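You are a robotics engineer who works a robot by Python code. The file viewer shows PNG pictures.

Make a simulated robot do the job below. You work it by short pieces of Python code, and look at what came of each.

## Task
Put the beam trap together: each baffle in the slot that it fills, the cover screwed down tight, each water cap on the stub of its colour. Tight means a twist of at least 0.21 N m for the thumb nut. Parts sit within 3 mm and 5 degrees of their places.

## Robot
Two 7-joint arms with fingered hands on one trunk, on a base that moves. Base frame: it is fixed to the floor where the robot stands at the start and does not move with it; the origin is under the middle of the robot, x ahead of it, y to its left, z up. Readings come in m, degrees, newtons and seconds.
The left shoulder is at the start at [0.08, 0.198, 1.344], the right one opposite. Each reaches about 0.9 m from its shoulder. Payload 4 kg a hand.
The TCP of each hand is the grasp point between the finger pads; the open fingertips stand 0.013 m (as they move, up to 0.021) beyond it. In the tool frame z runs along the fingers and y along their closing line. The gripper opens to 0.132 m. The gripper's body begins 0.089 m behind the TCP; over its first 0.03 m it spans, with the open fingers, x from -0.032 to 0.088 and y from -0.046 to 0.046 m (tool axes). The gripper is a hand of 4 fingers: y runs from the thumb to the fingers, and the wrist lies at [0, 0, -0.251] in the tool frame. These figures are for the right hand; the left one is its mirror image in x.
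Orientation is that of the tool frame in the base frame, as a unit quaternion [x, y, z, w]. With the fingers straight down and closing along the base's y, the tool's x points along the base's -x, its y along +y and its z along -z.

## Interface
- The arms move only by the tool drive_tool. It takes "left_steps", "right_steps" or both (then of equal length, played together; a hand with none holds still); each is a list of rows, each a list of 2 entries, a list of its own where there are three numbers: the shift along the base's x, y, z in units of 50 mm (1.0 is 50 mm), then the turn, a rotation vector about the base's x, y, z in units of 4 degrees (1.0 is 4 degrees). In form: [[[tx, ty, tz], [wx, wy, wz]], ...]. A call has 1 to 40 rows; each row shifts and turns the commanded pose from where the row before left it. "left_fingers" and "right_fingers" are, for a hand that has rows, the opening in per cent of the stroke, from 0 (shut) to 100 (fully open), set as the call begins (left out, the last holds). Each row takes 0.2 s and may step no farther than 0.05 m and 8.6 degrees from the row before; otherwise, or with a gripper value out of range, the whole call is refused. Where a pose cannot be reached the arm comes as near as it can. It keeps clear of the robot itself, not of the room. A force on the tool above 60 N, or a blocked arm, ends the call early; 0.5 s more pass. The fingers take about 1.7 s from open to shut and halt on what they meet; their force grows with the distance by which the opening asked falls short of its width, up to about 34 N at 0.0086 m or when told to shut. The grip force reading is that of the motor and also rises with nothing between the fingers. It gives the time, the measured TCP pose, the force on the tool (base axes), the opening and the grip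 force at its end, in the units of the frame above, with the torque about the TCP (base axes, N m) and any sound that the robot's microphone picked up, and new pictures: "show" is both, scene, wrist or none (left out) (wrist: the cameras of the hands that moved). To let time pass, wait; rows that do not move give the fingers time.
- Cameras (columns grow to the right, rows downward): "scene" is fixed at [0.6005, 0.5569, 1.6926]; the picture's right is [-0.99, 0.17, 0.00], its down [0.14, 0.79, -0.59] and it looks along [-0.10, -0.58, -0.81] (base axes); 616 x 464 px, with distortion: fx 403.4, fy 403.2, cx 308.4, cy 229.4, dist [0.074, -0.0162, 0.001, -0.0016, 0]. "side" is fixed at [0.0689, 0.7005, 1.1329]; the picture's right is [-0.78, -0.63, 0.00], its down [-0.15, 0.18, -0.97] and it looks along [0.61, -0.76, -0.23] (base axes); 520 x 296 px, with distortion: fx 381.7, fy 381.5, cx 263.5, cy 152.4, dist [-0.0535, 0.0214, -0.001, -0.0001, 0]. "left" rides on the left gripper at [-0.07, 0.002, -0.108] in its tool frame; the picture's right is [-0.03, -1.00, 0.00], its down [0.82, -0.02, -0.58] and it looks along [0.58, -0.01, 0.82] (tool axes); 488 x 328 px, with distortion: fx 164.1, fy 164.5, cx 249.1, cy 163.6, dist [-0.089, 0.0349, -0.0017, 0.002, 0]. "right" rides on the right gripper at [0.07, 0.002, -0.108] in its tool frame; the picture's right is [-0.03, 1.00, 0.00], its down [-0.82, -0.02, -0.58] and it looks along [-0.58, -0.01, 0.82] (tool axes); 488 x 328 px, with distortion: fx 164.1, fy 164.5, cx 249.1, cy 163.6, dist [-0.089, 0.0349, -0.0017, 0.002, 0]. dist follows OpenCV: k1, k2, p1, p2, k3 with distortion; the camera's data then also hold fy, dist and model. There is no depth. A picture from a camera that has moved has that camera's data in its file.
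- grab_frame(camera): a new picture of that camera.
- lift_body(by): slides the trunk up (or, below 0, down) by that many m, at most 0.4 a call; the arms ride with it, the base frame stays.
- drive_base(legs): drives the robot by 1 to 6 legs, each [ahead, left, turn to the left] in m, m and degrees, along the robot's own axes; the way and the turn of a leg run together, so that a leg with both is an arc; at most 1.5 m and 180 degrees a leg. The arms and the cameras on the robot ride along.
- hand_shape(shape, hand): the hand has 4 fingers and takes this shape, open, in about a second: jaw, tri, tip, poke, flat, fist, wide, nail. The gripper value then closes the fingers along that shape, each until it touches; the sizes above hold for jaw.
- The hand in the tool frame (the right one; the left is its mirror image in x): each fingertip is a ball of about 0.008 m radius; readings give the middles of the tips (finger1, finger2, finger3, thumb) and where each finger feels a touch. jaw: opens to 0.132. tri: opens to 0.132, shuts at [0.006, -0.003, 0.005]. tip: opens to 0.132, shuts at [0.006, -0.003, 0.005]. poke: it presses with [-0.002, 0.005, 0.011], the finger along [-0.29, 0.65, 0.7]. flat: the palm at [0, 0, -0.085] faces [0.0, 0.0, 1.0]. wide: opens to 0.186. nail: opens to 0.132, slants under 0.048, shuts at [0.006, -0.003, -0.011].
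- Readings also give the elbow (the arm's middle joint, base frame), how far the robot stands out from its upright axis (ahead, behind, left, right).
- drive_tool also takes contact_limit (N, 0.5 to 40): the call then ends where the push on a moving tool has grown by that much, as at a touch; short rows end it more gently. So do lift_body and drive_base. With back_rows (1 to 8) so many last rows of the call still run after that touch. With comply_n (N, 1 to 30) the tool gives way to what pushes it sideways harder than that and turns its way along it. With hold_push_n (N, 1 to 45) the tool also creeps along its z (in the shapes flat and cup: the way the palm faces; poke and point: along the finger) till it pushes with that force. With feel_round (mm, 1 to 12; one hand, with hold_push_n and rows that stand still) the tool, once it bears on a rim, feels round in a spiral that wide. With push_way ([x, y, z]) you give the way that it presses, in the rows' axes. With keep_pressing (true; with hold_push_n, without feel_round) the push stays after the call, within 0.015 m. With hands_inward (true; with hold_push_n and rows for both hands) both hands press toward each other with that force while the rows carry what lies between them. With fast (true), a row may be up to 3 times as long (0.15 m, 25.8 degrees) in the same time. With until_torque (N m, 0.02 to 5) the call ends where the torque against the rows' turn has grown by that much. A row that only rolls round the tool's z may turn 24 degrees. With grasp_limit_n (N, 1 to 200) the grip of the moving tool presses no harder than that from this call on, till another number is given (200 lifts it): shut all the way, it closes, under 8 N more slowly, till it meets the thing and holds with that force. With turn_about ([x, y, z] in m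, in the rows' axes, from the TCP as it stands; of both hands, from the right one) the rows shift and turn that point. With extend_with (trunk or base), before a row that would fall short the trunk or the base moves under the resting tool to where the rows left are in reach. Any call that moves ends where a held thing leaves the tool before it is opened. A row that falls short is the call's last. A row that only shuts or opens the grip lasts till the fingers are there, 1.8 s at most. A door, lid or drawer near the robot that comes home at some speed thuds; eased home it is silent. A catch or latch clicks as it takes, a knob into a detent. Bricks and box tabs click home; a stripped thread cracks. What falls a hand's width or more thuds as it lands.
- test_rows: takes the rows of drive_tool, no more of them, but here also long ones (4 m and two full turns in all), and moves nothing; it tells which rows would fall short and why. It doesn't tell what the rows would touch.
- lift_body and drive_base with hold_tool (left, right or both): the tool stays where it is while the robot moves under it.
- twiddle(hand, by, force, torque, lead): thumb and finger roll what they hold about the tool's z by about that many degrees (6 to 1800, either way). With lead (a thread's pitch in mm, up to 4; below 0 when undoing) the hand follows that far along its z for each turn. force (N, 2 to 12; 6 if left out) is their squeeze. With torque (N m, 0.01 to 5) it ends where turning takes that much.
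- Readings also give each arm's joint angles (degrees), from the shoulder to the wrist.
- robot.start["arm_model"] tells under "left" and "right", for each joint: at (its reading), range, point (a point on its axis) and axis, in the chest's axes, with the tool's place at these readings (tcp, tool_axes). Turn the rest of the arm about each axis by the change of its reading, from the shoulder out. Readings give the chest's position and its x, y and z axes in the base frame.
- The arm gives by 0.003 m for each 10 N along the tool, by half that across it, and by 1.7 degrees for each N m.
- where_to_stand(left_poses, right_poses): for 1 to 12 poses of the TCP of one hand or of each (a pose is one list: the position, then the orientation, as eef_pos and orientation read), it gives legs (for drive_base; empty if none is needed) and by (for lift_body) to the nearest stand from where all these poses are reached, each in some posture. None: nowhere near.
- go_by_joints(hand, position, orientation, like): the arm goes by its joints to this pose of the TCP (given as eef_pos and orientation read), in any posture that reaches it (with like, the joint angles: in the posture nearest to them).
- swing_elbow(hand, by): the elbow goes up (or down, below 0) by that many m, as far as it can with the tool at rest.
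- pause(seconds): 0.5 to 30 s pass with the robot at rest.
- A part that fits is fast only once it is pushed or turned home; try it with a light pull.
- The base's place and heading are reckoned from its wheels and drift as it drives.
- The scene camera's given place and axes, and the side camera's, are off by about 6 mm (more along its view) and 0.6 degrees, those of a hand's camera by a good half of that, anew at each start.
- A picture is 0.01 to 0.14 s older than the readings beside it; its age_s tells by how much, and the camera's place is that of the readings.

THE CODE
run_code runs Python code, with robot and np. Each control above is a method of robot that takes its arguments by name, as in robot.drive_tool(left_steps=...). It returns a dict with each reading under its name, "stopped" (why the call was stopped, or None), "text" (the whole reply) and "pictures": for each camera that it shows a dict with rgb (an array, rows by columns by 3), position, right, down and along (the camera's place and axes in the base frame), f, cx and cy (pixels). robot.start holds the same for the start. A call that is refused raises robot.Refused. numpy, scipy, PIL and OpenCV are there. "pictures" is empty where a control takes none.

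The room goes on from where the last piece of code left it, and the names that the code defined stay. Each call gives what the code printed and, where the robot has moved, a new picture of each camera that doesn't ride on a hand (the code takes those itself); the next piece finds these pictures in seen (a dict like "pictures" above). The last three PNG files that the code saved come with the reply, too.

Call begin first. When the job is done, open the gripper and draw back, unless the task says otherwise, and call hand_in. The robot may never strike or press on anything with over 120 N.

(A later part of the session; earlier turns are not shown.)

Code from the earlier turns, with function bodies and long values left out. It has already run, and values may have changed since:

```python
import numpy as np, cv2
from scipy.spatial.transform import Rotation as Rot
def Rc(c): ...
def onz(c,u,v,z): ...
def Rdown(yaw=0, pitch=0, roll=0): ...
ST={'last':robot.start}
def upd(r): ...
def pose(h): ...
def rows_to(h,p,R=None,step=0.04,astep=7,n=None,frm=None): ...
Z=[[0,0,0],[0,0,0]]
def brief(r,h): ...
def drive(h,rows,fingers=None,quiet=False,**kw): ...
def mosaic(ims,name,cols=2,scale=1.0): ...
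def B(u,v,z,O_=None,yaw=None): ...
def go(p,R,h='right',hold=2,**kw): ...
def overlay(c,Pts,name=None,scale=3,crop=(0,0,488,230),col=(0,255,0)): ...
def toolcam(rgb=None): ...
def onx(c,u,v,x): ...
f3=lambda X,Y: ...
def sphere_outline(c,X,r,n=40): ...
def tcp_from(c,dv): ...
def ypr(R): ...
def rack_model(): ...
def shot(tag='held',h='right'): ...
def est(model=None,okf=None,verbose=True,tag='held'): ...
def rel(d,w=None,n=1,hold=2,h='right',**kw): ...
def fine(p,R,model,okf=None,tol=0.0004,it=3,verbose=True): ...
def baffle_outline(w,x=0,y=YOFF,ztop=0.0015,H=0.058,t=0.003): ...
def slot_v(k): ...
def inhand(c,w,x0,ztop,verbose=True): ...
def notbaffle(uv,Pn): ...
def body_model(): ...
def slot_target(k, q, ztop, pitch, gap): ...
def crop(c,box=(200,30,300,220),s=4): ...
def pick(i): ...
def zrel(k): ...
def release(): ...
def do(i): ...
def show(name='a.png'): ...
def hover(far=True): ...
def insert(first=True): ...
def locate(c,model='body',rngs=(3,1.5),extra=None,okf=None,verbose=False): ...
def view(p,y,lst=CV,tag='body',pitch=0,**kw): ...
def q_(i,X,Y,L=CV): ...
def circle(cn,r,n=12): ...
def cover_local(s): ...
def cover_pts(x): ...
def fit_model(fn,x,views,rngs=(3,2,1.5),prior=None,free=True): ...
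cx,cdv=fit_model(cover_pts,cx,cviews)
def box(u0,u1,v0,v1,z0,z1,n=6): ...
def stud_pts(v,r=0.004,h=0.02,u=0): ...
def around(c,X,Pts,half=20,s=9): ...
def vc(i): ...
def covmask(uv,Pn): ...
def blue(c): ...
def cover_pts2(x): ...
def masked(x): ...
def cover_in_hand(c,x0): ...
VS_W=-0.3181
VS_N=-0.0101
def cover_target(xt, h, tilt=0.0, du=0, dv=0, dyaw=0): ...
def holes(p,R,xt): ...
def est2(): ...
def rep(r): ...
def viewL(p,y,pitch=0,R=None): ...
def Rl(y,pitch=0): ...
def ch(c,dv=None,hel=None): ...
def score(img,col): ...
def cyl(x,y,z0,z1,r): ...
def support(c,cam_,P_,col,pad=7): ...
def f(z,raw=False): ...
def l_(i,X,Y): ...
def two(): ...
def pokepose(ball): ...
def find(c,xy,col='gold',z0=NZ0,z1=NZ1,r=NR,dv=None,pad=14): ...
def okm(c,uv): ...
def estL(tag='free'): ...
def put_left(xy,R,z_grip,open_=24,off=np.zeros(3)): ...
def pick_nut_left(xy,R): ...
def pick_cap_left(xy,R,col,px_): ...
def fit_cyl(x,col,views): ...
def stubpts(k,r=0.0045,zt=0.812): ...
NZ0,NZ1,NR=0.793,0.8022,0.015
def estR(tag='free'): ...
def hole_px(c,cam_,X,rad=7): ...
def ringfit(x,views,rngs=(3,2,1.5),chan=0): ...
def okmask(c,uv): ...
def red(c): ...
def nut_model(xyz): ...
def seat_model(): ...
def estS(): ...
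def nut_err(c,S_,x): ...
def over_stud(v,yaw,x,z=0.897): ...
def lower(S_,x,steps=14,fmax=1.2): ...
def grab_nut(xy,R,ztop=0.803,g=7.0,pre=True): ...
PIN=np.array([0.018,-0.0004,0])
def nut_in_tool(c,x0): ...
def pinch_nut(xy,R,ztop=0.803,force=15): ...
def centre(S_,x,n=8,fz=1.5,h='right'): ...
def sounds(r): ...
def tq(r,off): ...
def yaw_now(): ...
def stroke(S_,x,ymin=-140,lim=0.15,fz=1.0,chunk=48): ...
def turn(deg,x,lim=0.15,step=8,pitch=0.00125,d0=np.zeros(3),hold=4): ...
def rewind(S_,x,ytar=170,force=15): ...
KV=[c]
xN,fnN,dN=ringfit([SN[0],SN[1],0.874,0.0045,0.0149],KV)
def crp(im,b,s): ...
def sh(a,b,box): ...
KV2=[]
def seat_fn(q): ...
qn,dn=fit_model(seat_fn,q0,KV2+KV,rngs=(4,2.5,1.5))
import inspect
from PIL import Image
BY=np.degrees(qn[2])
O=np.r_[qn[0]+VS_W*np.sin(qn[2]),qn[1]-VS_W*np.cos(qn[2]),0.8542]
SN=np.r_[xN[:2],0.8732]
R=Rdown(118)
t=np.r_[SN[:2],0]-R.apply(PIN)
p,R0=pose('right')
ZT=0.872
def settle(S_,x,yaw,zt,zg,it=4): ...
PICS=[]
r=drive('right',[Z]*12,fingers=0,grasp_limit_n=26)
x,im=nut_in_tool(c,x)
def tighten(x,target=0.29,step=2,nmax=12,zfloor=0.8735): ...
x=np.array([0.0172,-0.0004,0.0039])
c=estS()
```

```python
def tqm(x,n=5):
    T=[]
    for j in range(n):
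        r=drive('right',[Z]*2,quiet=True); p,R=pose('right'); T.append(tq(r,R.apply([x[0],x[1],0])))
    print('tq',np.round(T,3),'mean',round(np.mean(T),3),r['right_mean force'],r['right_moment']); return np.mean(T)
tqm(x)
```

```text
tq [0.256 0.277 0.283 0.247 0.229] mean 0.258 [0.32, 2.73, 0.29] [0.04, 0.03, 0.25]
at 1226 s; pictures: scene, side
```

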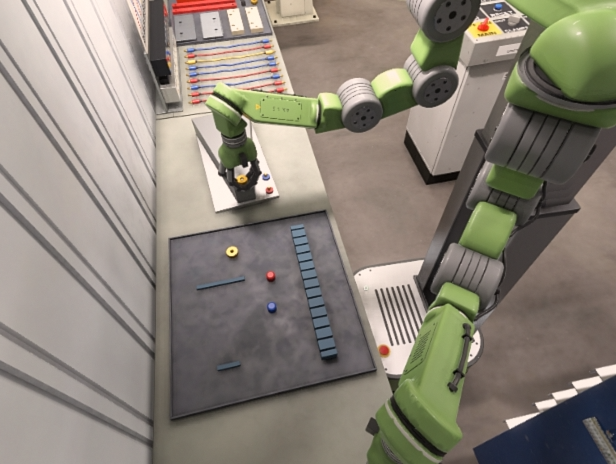

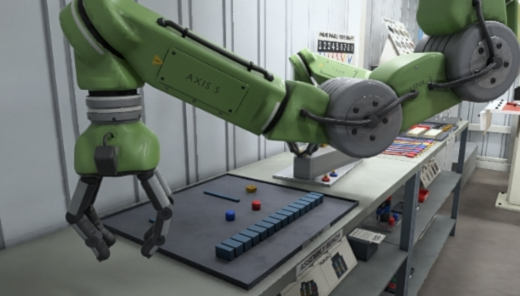

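```python
o=tighten(x,0.28,1.2,1); T=tqm(x,4)
r=drive('right',[Z]*10,fingers=36); print(r['right_fingertips'],r.get('right_touch'),sounds(r)); tqm(x,3)
r=rel([0,0,0.03],n=4,hold=3,contact_limit=4)
c=estS(); x_,im=nut_in_tool(c,c['R'].inv().apply(np.r_[SN[:2],0.872]-c['p'])); print(c['p']+c['R'].apply(x_),c['pv']-c['pr'])
overlay(ch(c,c['dv']),np.vstack([seat_model()[0],nut_model(c['p']+c['R'].apply(x_))[0]]),'a.png',3);
```

```text
yaw 107.6 tq 0.280 M [0.03, 0.0, 0.31] F [1.4, 1.37, 0.1] z 0.8753 gf 26.8 tips [0.0186, 0.0198, 0.0048] [0.0183, -0.019, 0.0035] [] None
tq [0.315 0.317 0.28  0.278] mean 0.297 [1.58, 1.07, 0.01] [0.0, -0.02, 0.31]
t=1234.4 right p=[ 0.667  -0.2273  0.8757] ypr=[107.   -0.1  -0.2] F=[0.1, -0.3, -0.4] M=[-0.01, 0.01, -0.02] gap=0.047 gf=0.1 stop=None
[[0.0181, 0.0317, 0.0048], [-0.0186, 0.0316, 0.0053], [-0.0176, -0.0307, 0.0052], [0.018, -0.0319, 0.0054]] None []
tq [-0.026  0.028 -0.033] mean -0.01 [0.12, 0.24, -0.21] [0.03, -0.04, -0.03]
t=1237.9 right p=[ 0.6668 -0.2257  0.9055] ypr=[107.   -0.1  -0.2] F=[-0.3, 0.6, 1.2] M=[0.04, -0.03, -0.03] gap=0.047 gf=0.1 stop=None
[ 0.6708 -0.2438  0.872 ] [-0.0002 -0.0007  0.0002]
at 1238 s; pictures: scene, side, a.png
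```

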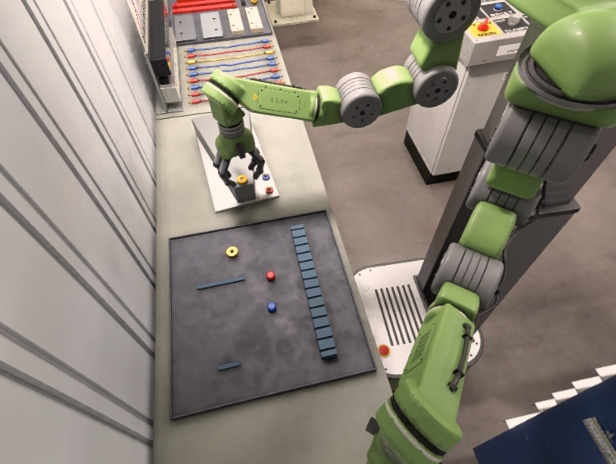

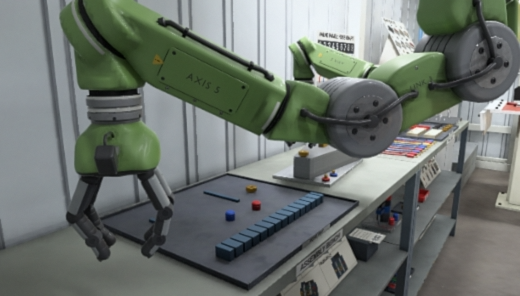

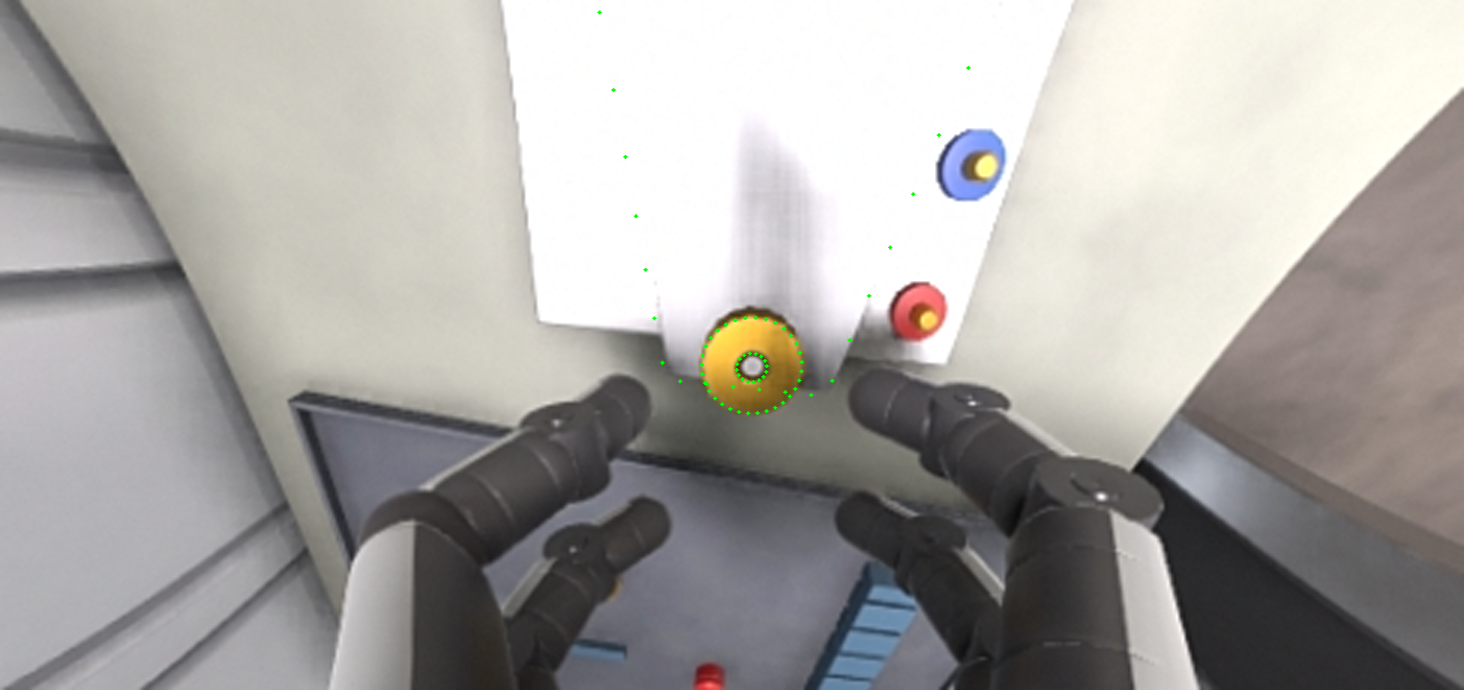

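```python
SW=B(0,VS_W,0.8732); print(SW)
def test_stroke(S_,z,y0=170,y1=-120):
    p,R=pose('right'); rows=[]; frm=(p,R)
    for y in np.linspace(y0,y1,7):
        R1=Rdown(y); t=np.r_[S_[:2],z]-R1.apply(PIN); rows+=rows_to('right',t,R1,n=1,frm=frm); frm=(t,R1)
    return robot.test_rows(right_steps=rows)['text']
print(test_stroke(SW,0.893)); print(test_stroke(SW,0.874))
for c in KV[:0]: pass
print([ (np.round(c['tp'],3),np.round(ypr(c['tR']),0)) for c in KV2])
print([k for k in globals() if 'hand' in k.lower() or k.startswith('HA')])
```

```text
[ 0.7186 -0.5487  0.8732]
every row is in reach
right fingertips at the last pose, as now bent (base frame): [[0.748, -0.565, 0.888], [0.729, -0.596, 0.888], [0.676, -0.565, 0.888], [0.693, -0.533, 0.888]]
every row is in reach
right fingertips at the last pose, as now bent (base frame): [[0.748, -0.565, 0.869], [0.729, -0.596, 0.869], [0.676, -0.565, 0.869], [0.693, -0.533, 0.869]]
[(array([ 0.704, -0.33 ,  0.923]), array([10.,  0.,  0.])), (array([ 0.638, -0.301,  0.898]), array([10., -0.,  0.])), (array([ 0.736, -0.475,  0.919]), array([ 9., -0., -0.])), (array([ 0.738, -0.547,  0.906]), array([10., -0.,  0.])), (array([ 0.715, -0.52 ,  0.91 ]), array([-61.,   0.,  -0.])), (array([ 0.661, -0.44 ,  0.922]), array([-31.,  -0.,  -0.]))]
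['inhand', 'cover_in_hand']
at 1238 s; pictures: scene, side
```

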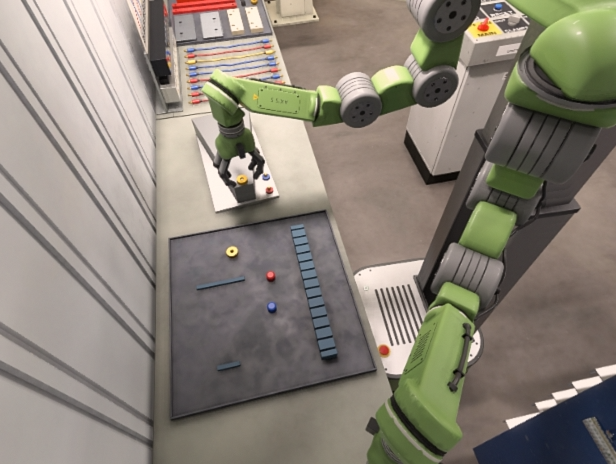

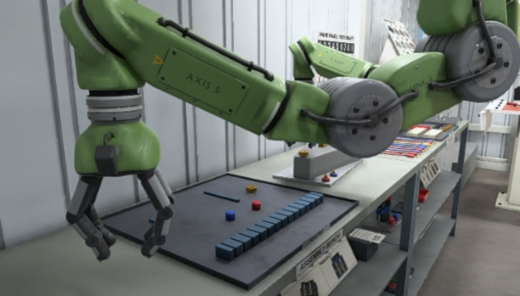

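```python
c=ch(KV2[5]); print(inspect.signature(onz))
for uv in [(245.5,160),(256,185),(324,140),(309,119)]:
    P_=onz(c,uv,0.885); P_=np.ravel(P_); print(uv,np.round(P_,3),round(np.linalg.norm(P_[:2]-SW[:2]),3))
PICS=[]
p,R0=pose('right'); go([p[0],p[1],0.93],R0,hold=0,quiet=True)
R=Rdown(BY); go([0.735,-0.07,0.93],R,hold=0,quiet=True)
xn=pinch_nut([0.7200,-0.0585],R)
mosaic(PICS,'a.png',3)
```

```text
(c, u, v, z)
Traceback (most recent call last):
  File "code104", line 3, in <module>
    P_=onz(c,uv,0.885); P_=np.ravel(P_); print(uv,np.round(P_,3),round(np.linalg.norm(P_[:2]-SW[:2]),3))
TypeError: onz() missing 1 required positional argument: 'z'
at 1238 s; pictures: none, as the robot has not moved
```

```python
c=ch(KV2[5])
for uv in [(245.5,160),(256,185),(324,140),(309,119)]:
    P_=np.ravel(onz(c,*uv,0.885)); print(uv,np.round(P_,3),round(np.linalg.norm(P_[:2]-SW[:2]),3))
PICS=[]
p,R0=pose('right'); go([p[0],p[1],0.93],R0,hold=0,quiet=True)
R=Rdown(BY); go([0.735,-0.07,0.93],R,hold=0,quiet=True)
xn=pinch_nut([0.7200,-0.0585],R)
mosaic(PICS,'a.png',3)
```

```text
(245.5, 160) [ 0.679 -0.457  0.885] 0.1
(256, 185) [ 0.715 -0.466  0.885] 0.083
(324, 140) [ 0.701 -0.379  0.885] 0.17
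(309, 119) [ 0.673 -0.384  0.885] 0.171
 found [ 0.7204 -0.0588] res 0.39 grow -0.23
 nut in tool [16.2  0.  19.7] [ 0.7359 -0.0565  0.8227]
 nut in tool [19.3 -0.1 -1. ] [ 0.7385 -0.0558  0.8019]
 nut in tool [18.8 -0.4 -0.5] [ 0.7373 -0.0546  0.8024]
 nut in tool [18.6 -0.4 -0.5] [ 0.7372 -0.0546  0.8024]
t=1251.5 right p=[ 0.7379 -0.0552  0.8023] ypr=[ 8.9  0.2 -0.1] F=[0.3, -0.2, 0.6] M=[0.01, -0.02, 0.01] gap=0.0168 gf=15.0 stop=None
[[0.0171, 0.0205, 0.0052], [-0.0181, 0.0054, 0.0043], [-0.0176, -0.0047, 0.0034], [0.0187, -0.019, 0.0047]] [[0.0185, 0.0149, 0.0051], None, None, [0.019, -0.0138, 0.0047]]
 gripped [18.3  0.  -0.3] [ 0.7372 -0.0546  0.8021] [ 8.88  0.26 -0.13]
t=1254.2 right p=[ 0.7357 -0.0569  0.8108] ypr=[ 8.9 -0.2  0. ] F=[-0.8, 0.4, -0.4] M=[-0.03, 0.0, 0.01] gap=0.0168 gf=14.7 stop=None
[-0.01, -0.17, -0.67] [[0.0171, 0.0205, 0.0052], [-0.0181, 0.0054, 0.0043], [-0.0176, -0.0047, 0.0034], [0.0187, -0.019, 0.0047]] [[0.0181, 0.0146, 0.005], None, None, [0.0188, -0.014, 0.005]]
 lifted [18.2 -0.2 -0.3]
at 1254 s; pictures: scene, side, a.png
```

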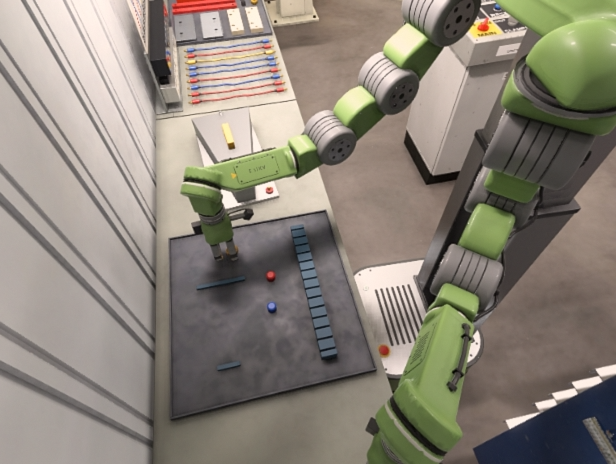

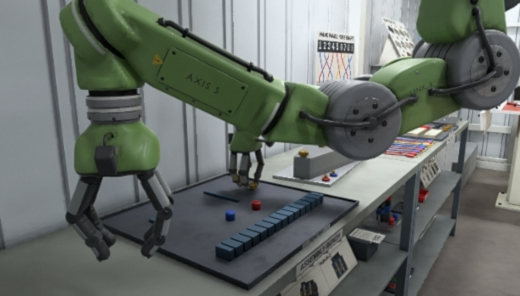

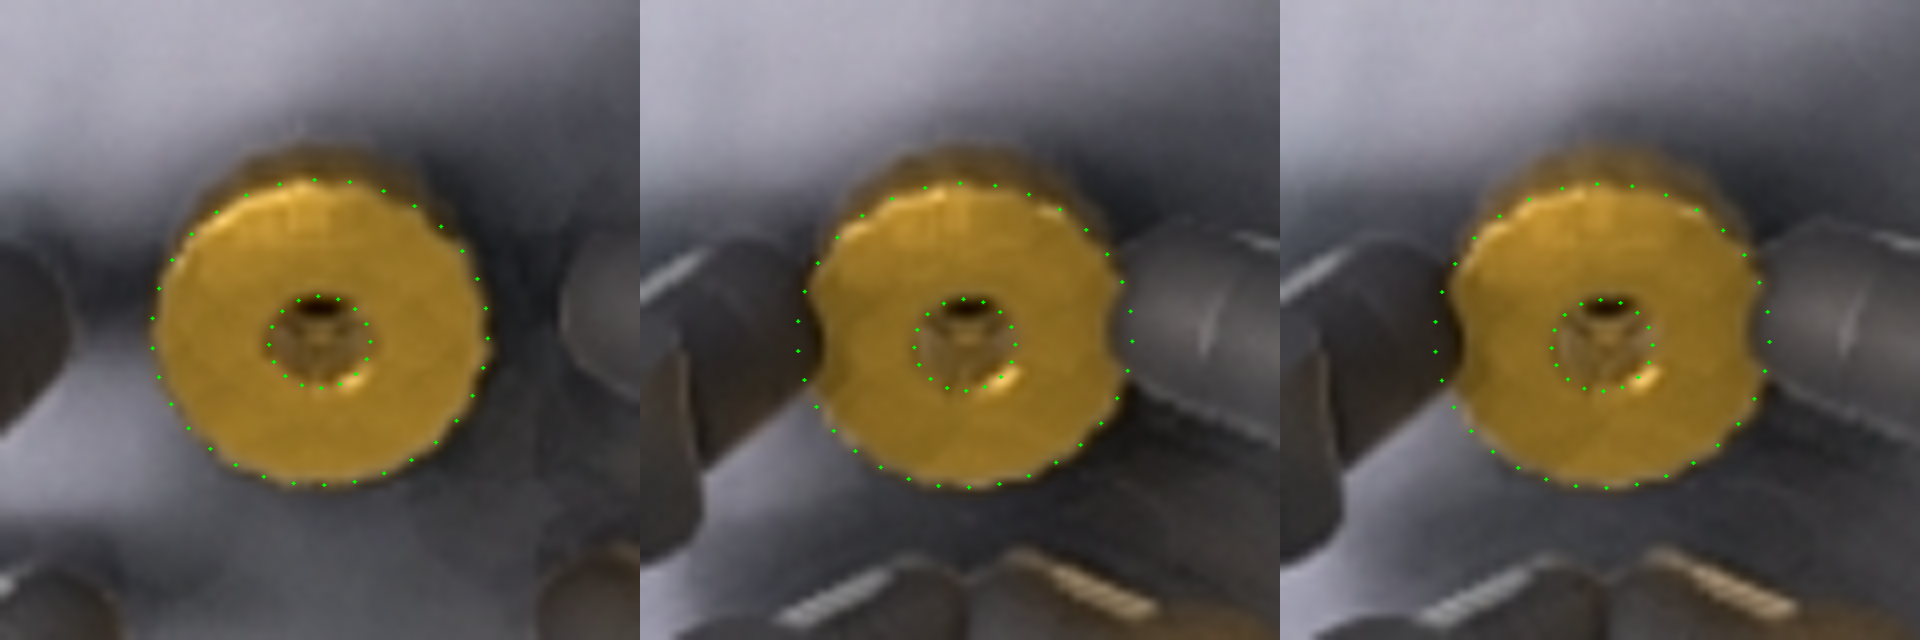

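```python
SW,xn,c=over_stud(VS_W,170,xn,z=0.897)
print(SW,nut_err(c,SW,xn),ST['last']['right_joint angles'],ST['last'].get('right_touch'))
overlay(ch(c,c['dv']),np.vstack([seat_model()[0],circle(SW,0.004)[0],circle(SW-[0,0,0.0145],0.004)[0]]),'a.png',3)
Image.fromarray(overlay(ch(c,c['dv']),np.vstack([circle(SW,0.004)[0],circle(SW-[0,0,0.0145],0.004)[0]]),None,10,(210,85,290,175))).save('b.png')
```

```text
err [ 0.5  1.9 -0.5] [ 0.19  0.   -0.38] vision-reading [-0.7 -0.6 -0.3] nut [18.3  0.7 -0.2]
 err [ 0.2 -0.1 -0. ] [ 0.03 -0.08  0.1 ] vision-reading [-0.2 -1.  -0. ] nut [18.3  0.6 -0.1]
[ 0.7186 -0.5487  0.8732] [-0.2  0.1 23.9] [32.2, 34.6, 42.3, 22.3, 137.2, 123.0, -154.6] [[0.0183, 0.0148, 0.0051], None, None, [0.0193, -0.0137, 0.0034]]
at 1264 s; pictures: scene, side, a.png, b.png
```

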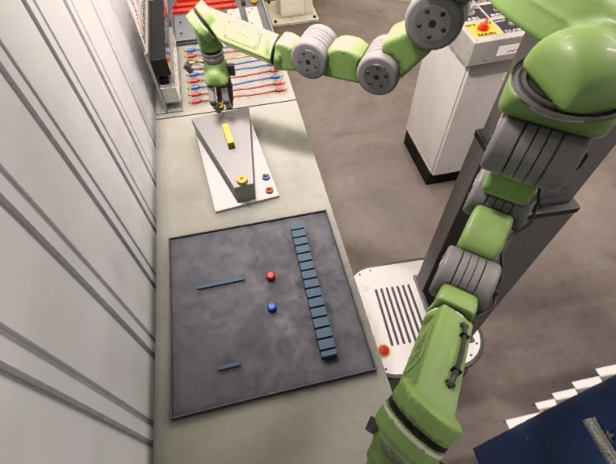

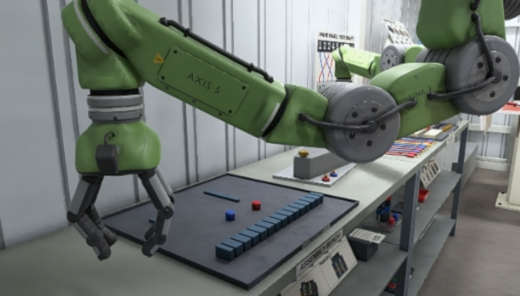

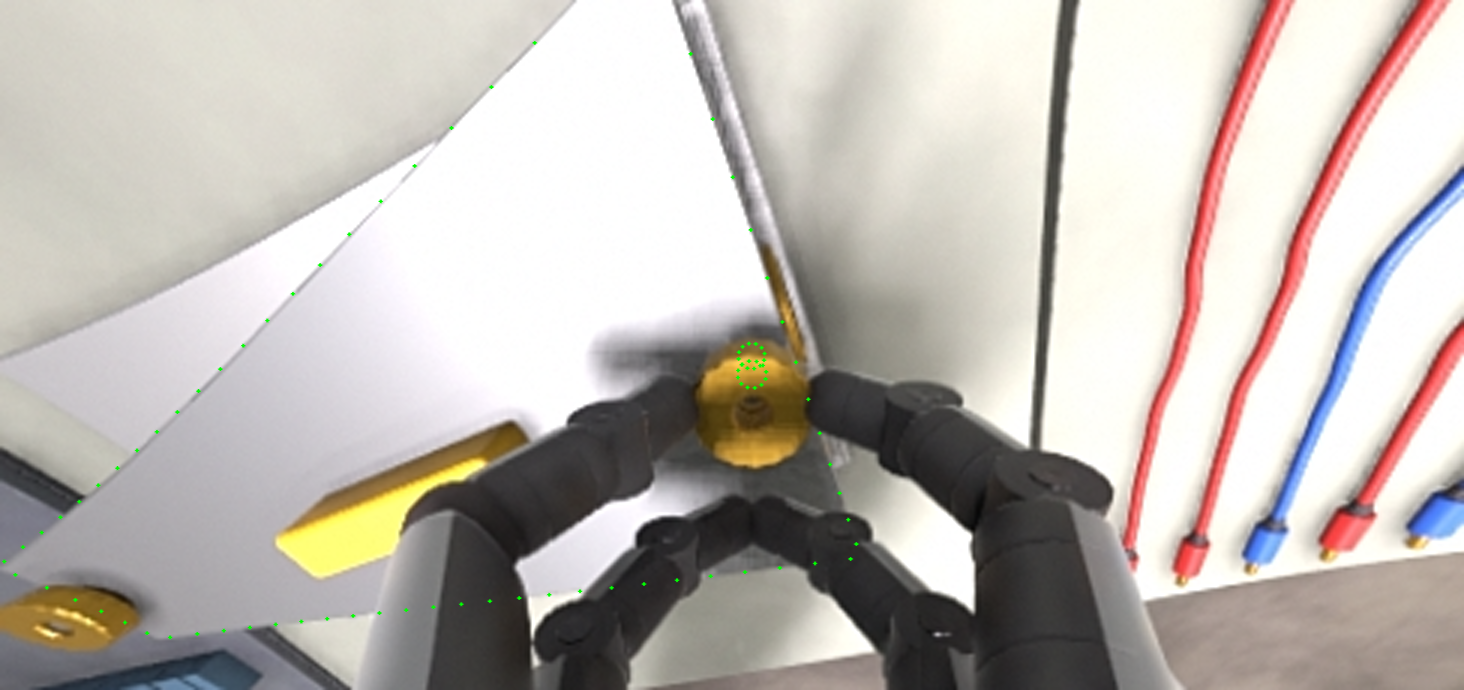

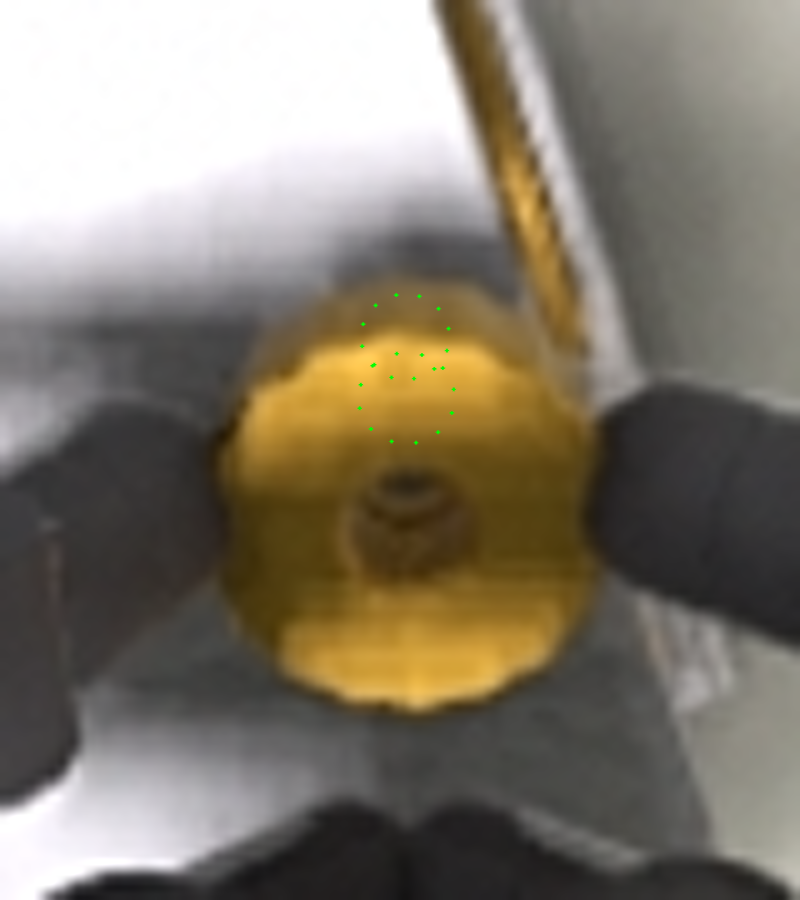

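```python
r=rel([0,0,-0.004],n=2,hold=4,quiet=True,contact_limit=2); print(r['stopped'],r['right_mean force'])
c=lower(SW,xn,steps=16)
```

```text
None [0.1, -0.33, -0.63]
[-0.3  0.6 19. ] [ 0.02 -0.01 -0.7 ]
[ 0.2  0.7 17.5] [-0.04  0.34 -0.55]
[-0.4  0.4 17.4] [-0.19 -0.09 -1.19]
[-0.8  0.  17.1] [ 0.24  0.14 -0.58]
[-0.7  0.1 17. ] [-0.19  0.12 -0.65]
[-0.6  0.3 14.6] [ 0.16 -0.05 -0.29]
[-0.3  0.6 14.5] [ 0.69  0.33 -0.59]
[ 0.2  0.1 11.6] [ 0.36 -0.24 -0.58]
[ 0.2  0.1 11.7] [ 0.28 -0.25 -0.74]
[-0.8  0.8 10.8] [1.33 0.25 0.12]
[0.1 0.8 8.9] [ 1.63  0.32 -0.53]
[-0.   0.9  8.3] [ 2.6  -0.45 -0.28]
[0.9 0.1 6.9] [ 3.95 -0.22 -0.36]
[1.  0.1 6.7] [ 3.14 -0.17  0.8 ]
[0.1 0.1 6.9] [ 4.27 -0.34  2.14]
at 1282 s; pictures: scene, side
```

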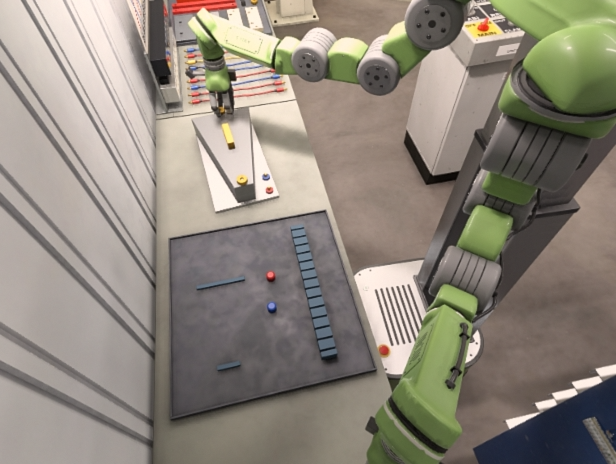

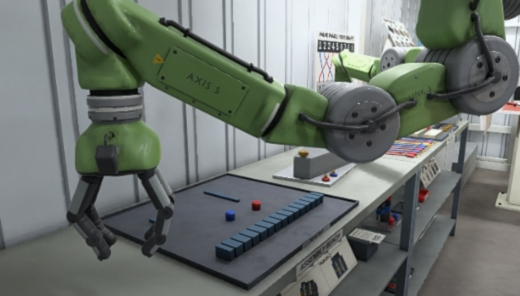

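```python
c=centre(SW,xn,n=6)
xn,im=nut_in_tool(c,xn); print(np.round(xn*1e3,1),ST['last'].get('right_touch')); Image.fromarray(im).save('b.png')
```

```text
[0.3 0.1 6.9] [2.71 0.12 1.31] [0.03, -0.01, 0.0] []
[0.9 0.1 7.3] [ 0.58 -0.11  2.9 ] [0.0, -0.04, 0.04] []
[0.9 0.3 7.4] [-0.17  0.12  2.39] [-0.02, -0.04, -0.01] []
[0.6 0.4 7.4] [ 2.08 -0.6   2.23] [-0.01, -0.02, -0.01] []
[1.4 0.5 7.4] [-1.43  0.44  0.31] [-0.01, 0.06, -0.02] []
[0.7 0.5 7.2] [ 1.11 -0.22  1.19] [-0.02, -0.03, 0.0] []
[18.1 -0.   0.1] [[0.0179, 0.0159, 0.0048], None, None, [0.0194, -0.0145, 0.0043]]
at 1292 s; pictures: scene, side, b.png
```

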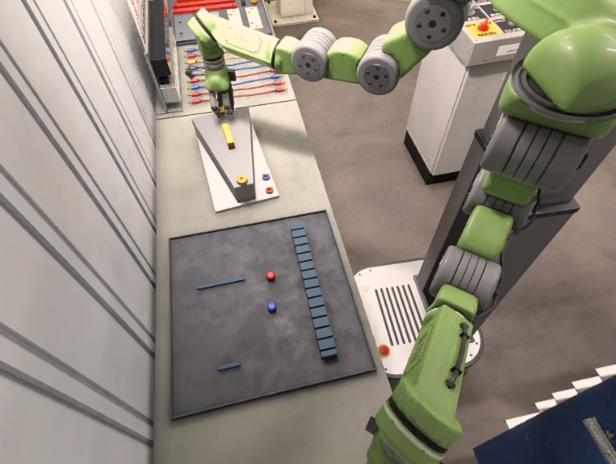

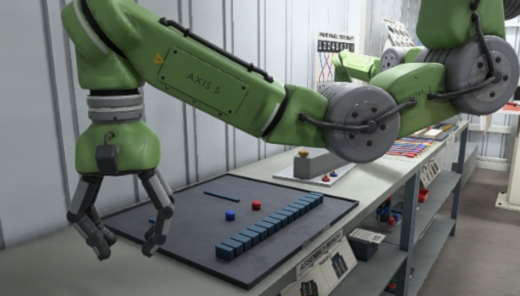

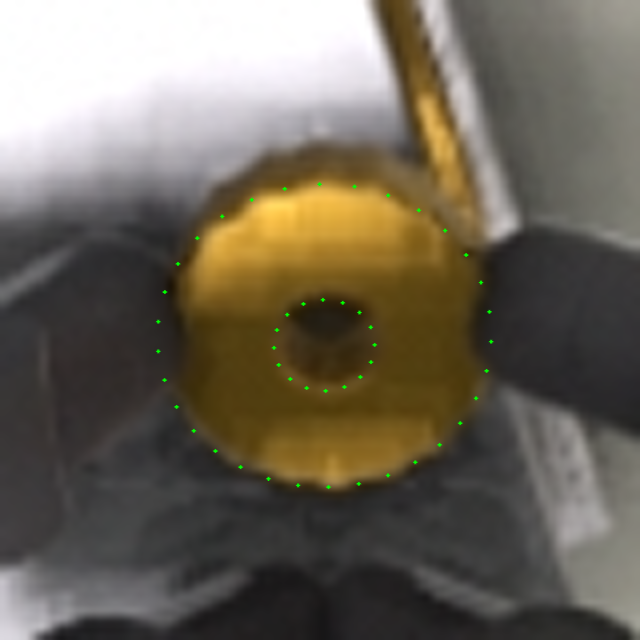

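```python
ZFLOOR=0.8750; TOT={'deg':0.0}
def stroke2(S_,x,ymin=-120,lim=0.15,fz=0.5,chunk=48,tstop=0.10):
    while True:
        y=yaw_now(); y=y if y>-170 else y+360
        if y<ymin+5: return x,False
        F=np.array(ST['last'].get('right_mean force',[0,0,fz])); z=pose('right')[0][2]
        deg=min(chunk,y-ymin); dz=np.clip((F[2]-fz)*0.0003,-0.0004,0.001)
        dz=max(dz,ZFLOOR-z+0.00125*deg/360) if z+dz-0.00125*deg/360<ZFLOOR else dz
        d0=np.r_[np.clip(F[:2]*0.00025,-0.001,0.001),dz]
        r=turn(deg,x,lim,d0=d0); st=r['stopped']; snd=sounds(r)
        if st: r=drive('right',[Z]*4,quiet=True)
        y2=yaw_now(); y2=y2 if y2>-170 else y2+360; TOT['deg']+=y-y2
        c=estS(); x,im=nut_in_tool(c,x); off=c['R'].apply(x); T=tq(r,off)
        print(f"yaw {y2:.0f} tot {TOT['deg']:.0f} z {c['tp'][2]:.4f}",nut_err(c,S_,x),'x',np.round(x*1e3,1),'F',r['right_mean force'],'tq',round(T,2),snd,st)
        if st or np.abs(r['right_mean force']).max()>7 or T>tstop: PICS.append(im); return x,True
PICS=[]
xn,st=stroke2(SW,xn,fz=1.0)
c=estS(); xn,im=nut_in_tool(c,xn); Image.fromarray(im).save('b.png'); print(ST['last']['right_joint angles'],ST['last'].get('right_touch'))
```

```text
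yaw 122 tot 48 z 0.8801 [0.7 0.6 6.2] x [17.9  0.4  0.1] F [0.03, -0.91, 2.46] tq 0.04 [] None
yaw 73 tot 96 z 0.8790 [1.2 0.5 6.4] x [18.1  0.4  0.1] F [-2.53, -1.8, 2.71] tq 0.02 [] None
yaw 26 tot 144 z 0.8812 [0.3 1.9 7.1] x [18.5  0.8  0.1] F [-1.67, 1.65, -0.17] tq 0.02 [] None
yaw -22 tot 192 z 0.8787 [-0.3  0.8  6.3] x [18.5  0.8  0.2] F [-0.72, 1.72, 0.36] tq 0.01 [] None
yaw -70 tot 240 z 0.8804 [0.2 0.9 6.4] x [18.4  0.8  0.3] F [0.72, 2.25, -0.51] tq 0.03 [] None
yaw -118 tot 288 z 0.8795 [0.1 0.8 6.1] x [18.5  0.8  0.5] F [3.64, 1.3, 1.31] tq 0.03 [] None
[33.4, 49.8, 3.8, 49.3, 133.5, 129.1, 128.7] [[0.0182, 0.0161, 0.0048], None, None, [0.0191, -0.0133, 0.0049]]
at 1306 s; pictures: scene, side, b.png
```

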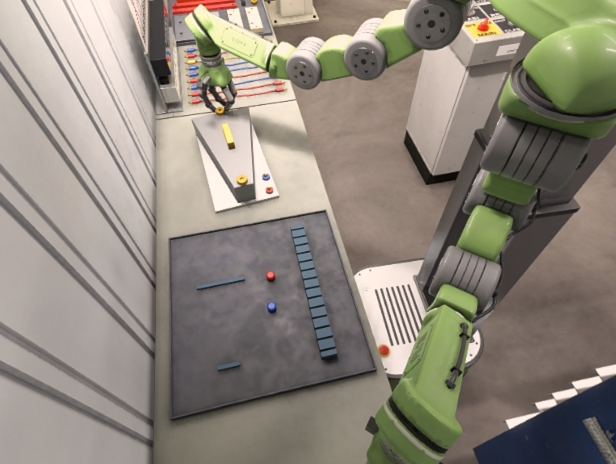

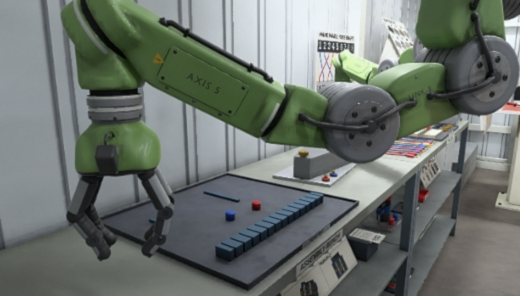

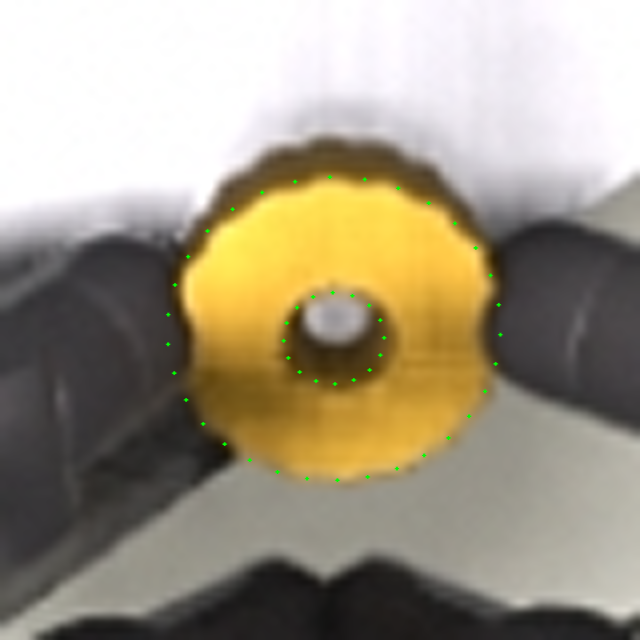

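```python
def rewind2(S_,x,ytar=170,force=15,zg=None):
    r=drive('right',[Z]*8,fingers=34,quiet=True)
    while r['right_finger_gap']<0.042: r=drive('right',[Z]*4,quiet=True)
    ztop=max(0.8802-0.00125*TOT['deg']/360,0.872); zg=max(ztop+0.0004,ZFLOOR+0.0002) if zg is None else zg
    c=estS(); x,im=nut_in_tool(c,x)
    dz=max(0.8785-c['tp'][2],0.0)
    if dz>0.0003: rel([0,0,dz],hold=1,quiet=True)
    y=yaw_now(); deg=ytar-y; n=int(np.ceil(abs(deg)/8.4))
    rows=[[[0,0,0.0],[0,0,deg/n/4]]]*n
    for a in range(0,n,36):
        p,R=pose('right'); off=R.apply([x[0],x[1],0])
        r=upd(robot.drive_tool(right_steps=rows[a:a+36]+[Z]*3,turn_about=off.tolist()))
        if r['stopped'] or 'out of reach' in r['text']: print(r['text']); raise RuntimeError('rewind')
    for j in range(5):
        c=estS(); x0=c['R'].inv().apply(np.r_[S_[:2],ztop]-c['p']); x,im=nut_in_tool(c,x0)
        d=c['R'].apply(x-PIN-[0,-0.0004,0]); d[2]=zg-0.5*(c['p'][2]+c['tp'][2]); w=(Rdown(ytar)*c['R'].inv()).as_rotvec(degrees=True); w[2]=0
        if (np.abs(d[:2]).max()<0.0006 and abs(d[2])<0.0007 and np.abs(w).max()<0.4) or j==4: break
        rel(d*0.75,w*0.8,hold=4,quiet=True)
    print(' regrip: nut in tool',np.round(x*1e3,1),'err',nut_err(c,S_,x),ypr(c['R']),'z',c['p'][2],c['tp'][2]); PICS.append(im)
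    r=drive('right',[Z]*12,fingers=0,grasp_limit_n=force,quiet=True); c=estS(); x,im=nut_in_tool(c,x)
    print(' gripped',np.round(x*1e3,1),r['right_mean force'],r['right_gripper_force'],r.get('right_touch')); return x
PICS=[]
for k in range(2):
    xn=rewind2(SW,xn); xn,st=stroke2(SW,xn)
    c=estS(); xn,im=nut_in_tool(c,xn); PICS.append(im)
    if st: break
mosaic(PICS,'a.png',2,0.7)
```

```text
regrip: nut in tool [17.6 -0.4  0.5] err [0.7 0.6 6. ] [170.14   0.28   0.09] z 0.8797672934209476 0.8801
 gripped [16.9 -1.   0.5] [0.35, -0.2, -0.07] 14.6 [[0.0183, 0.0145, 0.0052], None, None, [0.0169, -0.0151, 0.0053]]
yaw 122 tot 336 z 0.8783 [0.8 1.  3.9] x [16.5 -1.2  0.5] F [-0.13, -2.48, 0.26] tq 0.07 [] None
yaw 74 tot 384 z 0.8789 [0.7 1.2 4.4] x [16.4 -0.4  0.7] F [-2.23, -0.83, 0.08] tq 0.06 [] None
yaw 26 tot 432 z 0.8768 [0.9 0.4 4.1] x [16.5 -0.6  0.6] F [-0.99, 1.09, 0.15] tq 0.0 [] None
yaw -22 tot 480 z 0.8778 [0.4 0.6 4.4] x [16.5 -0.7  0.6] F [0.06, 1.9, 0.42] tq 0.05 [] None
yaw -70 tot 528 z 0.8772 [0.4 0.8 4.1] x [16.3 -0.6  0.6] F [1.43, 1.43, -0.15] tq 0.03 [] None
yaw -118 tot 576 z 0.8778 [0.4 0.4 3.7] x [16.  -1.   0.7] F [0.64, 0.13, 0.14] tq 0.02 [] None
 regrip: nut in tool [17.8 -0.6  0.6] err [0.2 0.5 4.9] [170.1   -0.04  -0.09] z 0.8787005768522064 0.8783
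 gripped [17.2 -1.   0.7] [0.39, -0.34, -0.03] 14.9 [[0.0178, 0.015, 0.0055], None, None, [0.0176, -0.0151, 0.005]]
yaw 122 tot 624 z 0.8777 [0.4 1.4 3.1] x [17.4 -1.3  0.8] F [0.24, -1.59, -0.08] tq 0.05 [] None
yaw 74 tot 672 z 0.8770 [0.5 1.2 2.9] x [17.  -0.4  0.9] F [-1.13, -0.14, 1.52] tq -0.02 [] None
yaw 26 tot 720 z 0.8766 [0.8 0.6 3. ] x [17.3  0.1  0.9] F [-0.05, 2.12, 0.87] tq 0.04 [] None
yaw -22 tot 768 z 0.8773 [0.7 0.4 3.4] x [17.3 -0.6  0.9] F [1.18, 1.09, 0.15] tq 0.02 [] None
yaw -70 tot 816 z 0.8774 [0.4 0.4 2.9] x [17.9  0.1  0.9] F [2.45, 2.3, 0.08] tq 0.02 [] None
yaw -118 tot 864 z 0.8771 [0.4 0.1 2.4] x [17.4 -0.1  1. ] F [1.82, -1.67, 0.11] tq 0.05 [] None
at 1367 s; pictures: scene, side, a.png
```

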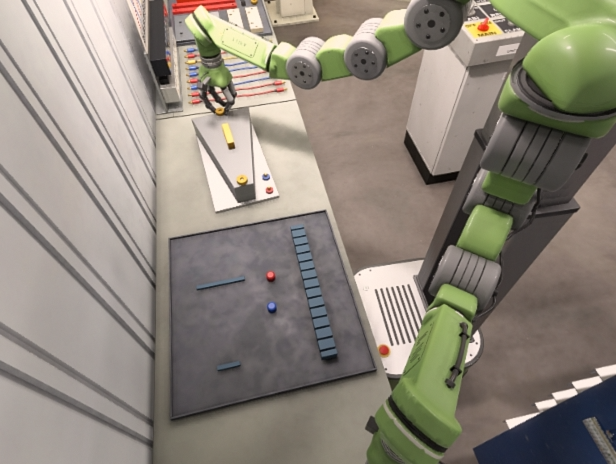

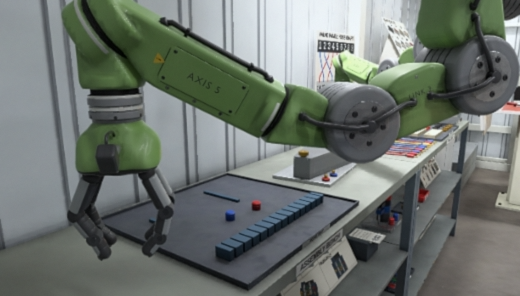

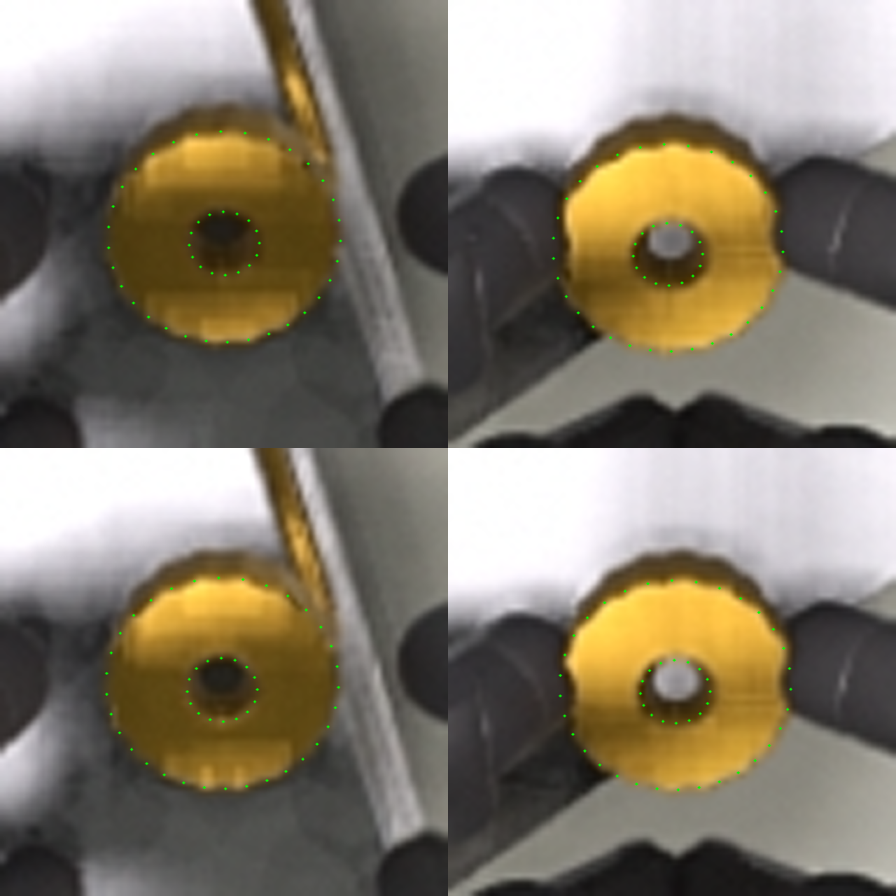

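```python
PICS=[]
for chunk in (48,24):
    xn=rewind2(SW,xn); xn,st=stroke2(SW,xn,chunk=chunk,tstop=0.12)
    c=estS(); xn,im=nut_in_tool(c,xn); PICS.append(im)
    if st: break
mosaic(PICS,'a.png',2,0.7)
```

```text
regrip: nut in tool [17.8 -0.4  0.2] err [0.8 0.8 3.9] [169.96  -0.11  -0.15] z 0.8772327059567262 0.8772
 gripped [17.6 -0.4  0.3] [-0.12, -0.3, -0.01] 14.9 [[0.0184, 0.015, 0.0049], None, None, [0.0185, -0.0148, 0.0051]]
yaw 122 tot 913 z 0.8769 [1.  1.  2.8] x [17.5 -0.7  0.5] F [-1.06, -1.41, -0.12] tq 0.06 [] None
yaw 74 tot 960 z 0.8771 [1.2 2.5 3.1] x [17.2 -0.1  0.6] F [-3.08, -0.06, 0.05] tq -0.02 [] None
yaw 26 tot 1008 z 0.8761 [0.6 0.9 2.7] x [17.7 -0.1  0.5] F [-1.12, 0.23, 0.0] tq 0.01 [] None
yaw -22 tot 1057 z 0.8763 [-0.6  0.9  3.8] x [17.6 -0.   0.5] F [0.71, 2.37, 2.34] tq 0.01 [] None
yaw -70 tot 1105 z 0.8758 [0.6 0.5 1.5] x [17.3  0.3  0.5] F [2.57, 0.71, 0.55] tq 0.04 [] None
yaw -118 tot 1152 z 0.8754 [0.  0.4 1.5] x [17.8 -0.2  0.6] F [0.53, -0.55, -0.13] tq 0.02 [] None
 regrip: nut in tool [19.  -1.5 -0.4] err [1.6 1.  2.9] [170.36   0.02   0.42] z 0.8757481151429964 0.876
 gripped [18.6 -1.7 -0.3] [0.21, -0.41, 0.02] 14.9 [[0.0179, 0.0141, 0.0045], None, None, [0.0191, -0.0162, 0.0051]]
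yaw 146 tot 1176 z 0.8758 [0.9 0.9 3.3] x [18.7 -1.8 -0.2] F [0.75, -0.88, -0.17] tq 0.08 [] None
yaw 122 tot 1200 z 0.8766 [0.1 1.5 2.2] x [18.1 -1.6 -0.1] F [-0.4, -1.54, 0.19] tq 0.0 [] None
yaw 98 tot 1225 z 0.8749 [0.7 1.3 2. ] x [18.2 -1.3  0. ] F [-2.37, -2.44, 0.05] tq 0.03 [] None
yaw 74 tot 1249 z 0.8758 [0.6 0.7 1.3] x [18.4 -1.5  0.1] F [-2.01, -0.53, -0.11] tq 0.02 [] None
yaw 50 tot 1273 z 0.8742 [0.7 0.4 1.1] x [18.9 -1.2 -0. ] F [-2.85, 0.96, 1.11] tq 0.02 [] None
yaw 26 tot 1296 z 0.8757 [0.1 0.2 2.5] x [18.9 -1.3 -0.1] F [-0.42, 2.18, 0.29] tq 0.01 [] None
yaw 2 tot 1320 z 0.8751 [-0.3  0.5  2.2] x [19.1 -1.3 -0.2] F [-0.77, 2.2, -0.35] tq 0.02 [] None
yaw -22 tot 1344 z 0.8762 [0.1 0.3 1.4] x [18.7 -1.5 -0.2] F [1.58, 1.54, 0.17] tq 0.01 [] None
yaw -46 tot 1368 z 0.8749 [0.6 1.  1.9] x [18.6 -1.6 -0.2] F [0.33, 0.79, 0.34] tq 0.02 [] None
yaw -70 tot 1393 z 0.8753 [0.4 1.2 1.6] x [18.6 -1.3 -0.1] F [1.73, 0.76, 0.08] tq 0.04 [] None
yaw -94 tot 1416 z 0.8750 [0.2 0.3 2.2] x [18.2 -1.4  0.1] F [0.85, -0.42, 0.06] tq 0.03 [] None
yaw -118 tot 1440 z 0.8760 [0.5 1.4 1.9] x [18.8 -1.7  0.3] F [0.69, -1.58, -0.17] tq 0.04 [] None
at 1433 s; pictures: scene, side, a.png
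```

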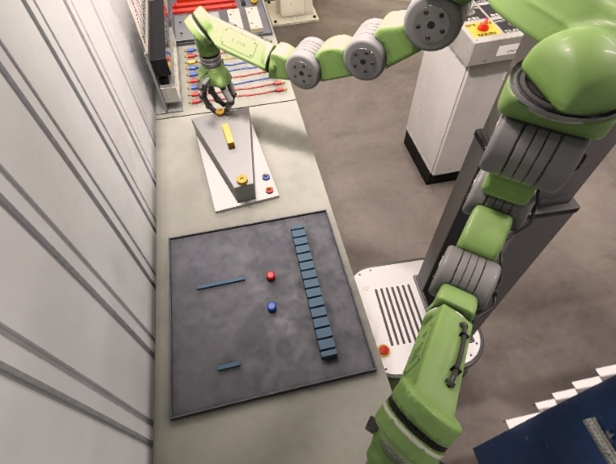

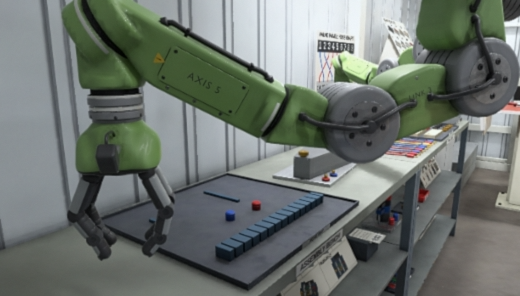

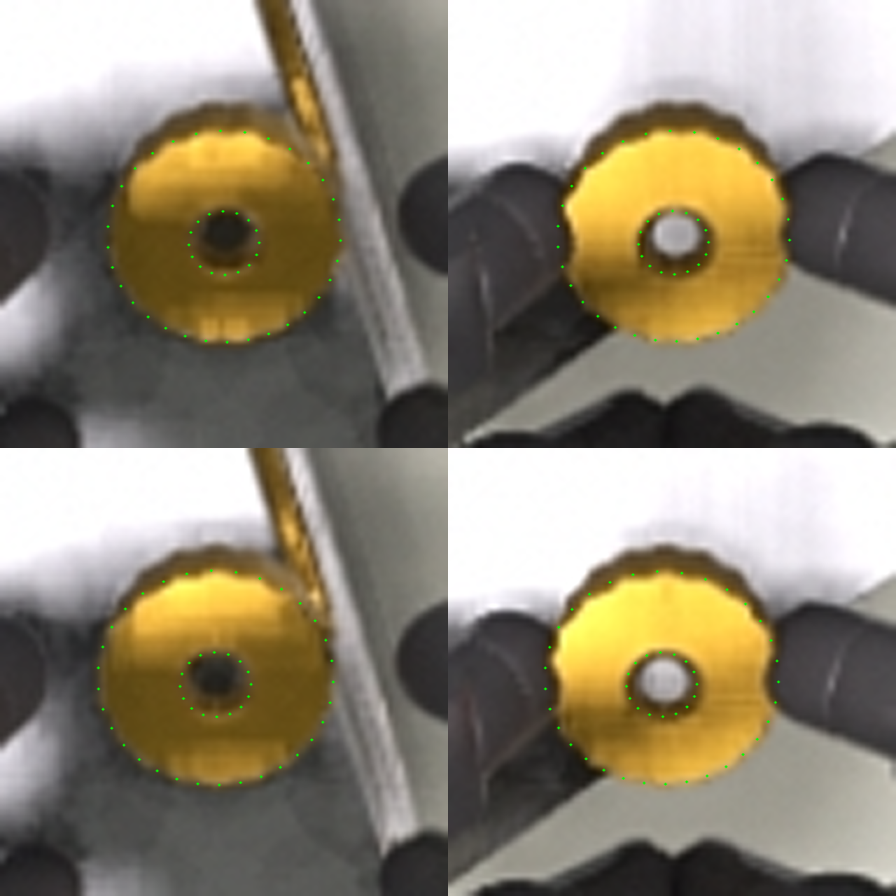

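```python
PICS=[]
xn=rewind2(SW,xn); xn,st=stroke2(SW,xn,chunk=12,tstop=0.12)
c=estS(); xn,im=nut_in_tool(c,xn); PICS.append(im)
mosaic(PICS,'a.png',2,0.7); print(st)
```

```text
regrip: nut in tool [18.3 -1.3  0.1] err [0.9 0.9 2. ] [169.94   0.05  -0.32] z 0.8752354555225503 0.8751
 gripped [17.6 -0.9  0.2] [0.23, 0.35, 0.18] 15.2 [[0.018, 0.0146, 0.0053], None, None, [0.0171, -0.0154, 0.0046]]
yaw 158 tot 1452 z 0.8754 [0.7 0.7 1.4] x [17.5 -0.8  0.3] F [0.72, 0.32, -0.08] tq 0.02 [] None
yaw 146 tot 1464 z 0.8752 [1.7 1.  0.9] x [17.6 -1.2  0.2] F [0.06, 0.84, -1.05] tq 0.05 [] None
yaw 134 tot 1476 z 0.8749 [0.6 1.  1.6] x [16.7 -0.6  0.3] F [-1.34, 0.26, -0.32] tq 0.03 [] None
yaw 122 tot 1488 z 0.8764 [1.4 1.  1.5] x [17.  -1.1  0.4] F [-0.88, 0.48, -0.69] tq 0.07 [] None
yaw 110 tot 1500 z 0.8764 [0.7 0.9 1.7] x [16.4 -0.8  0.6] F [-0.45, 0.12, 0.25] tq 0.12 [] None
yaw 98 tot 1512 z 0.8767 [1.3 1.2 1.5] x [16.3 -0.8  0.8] F [-0.56, -0.22, 0.25] tq 0.16 [] None
True
at 1461 s; pictures: scene, side, a.png
```

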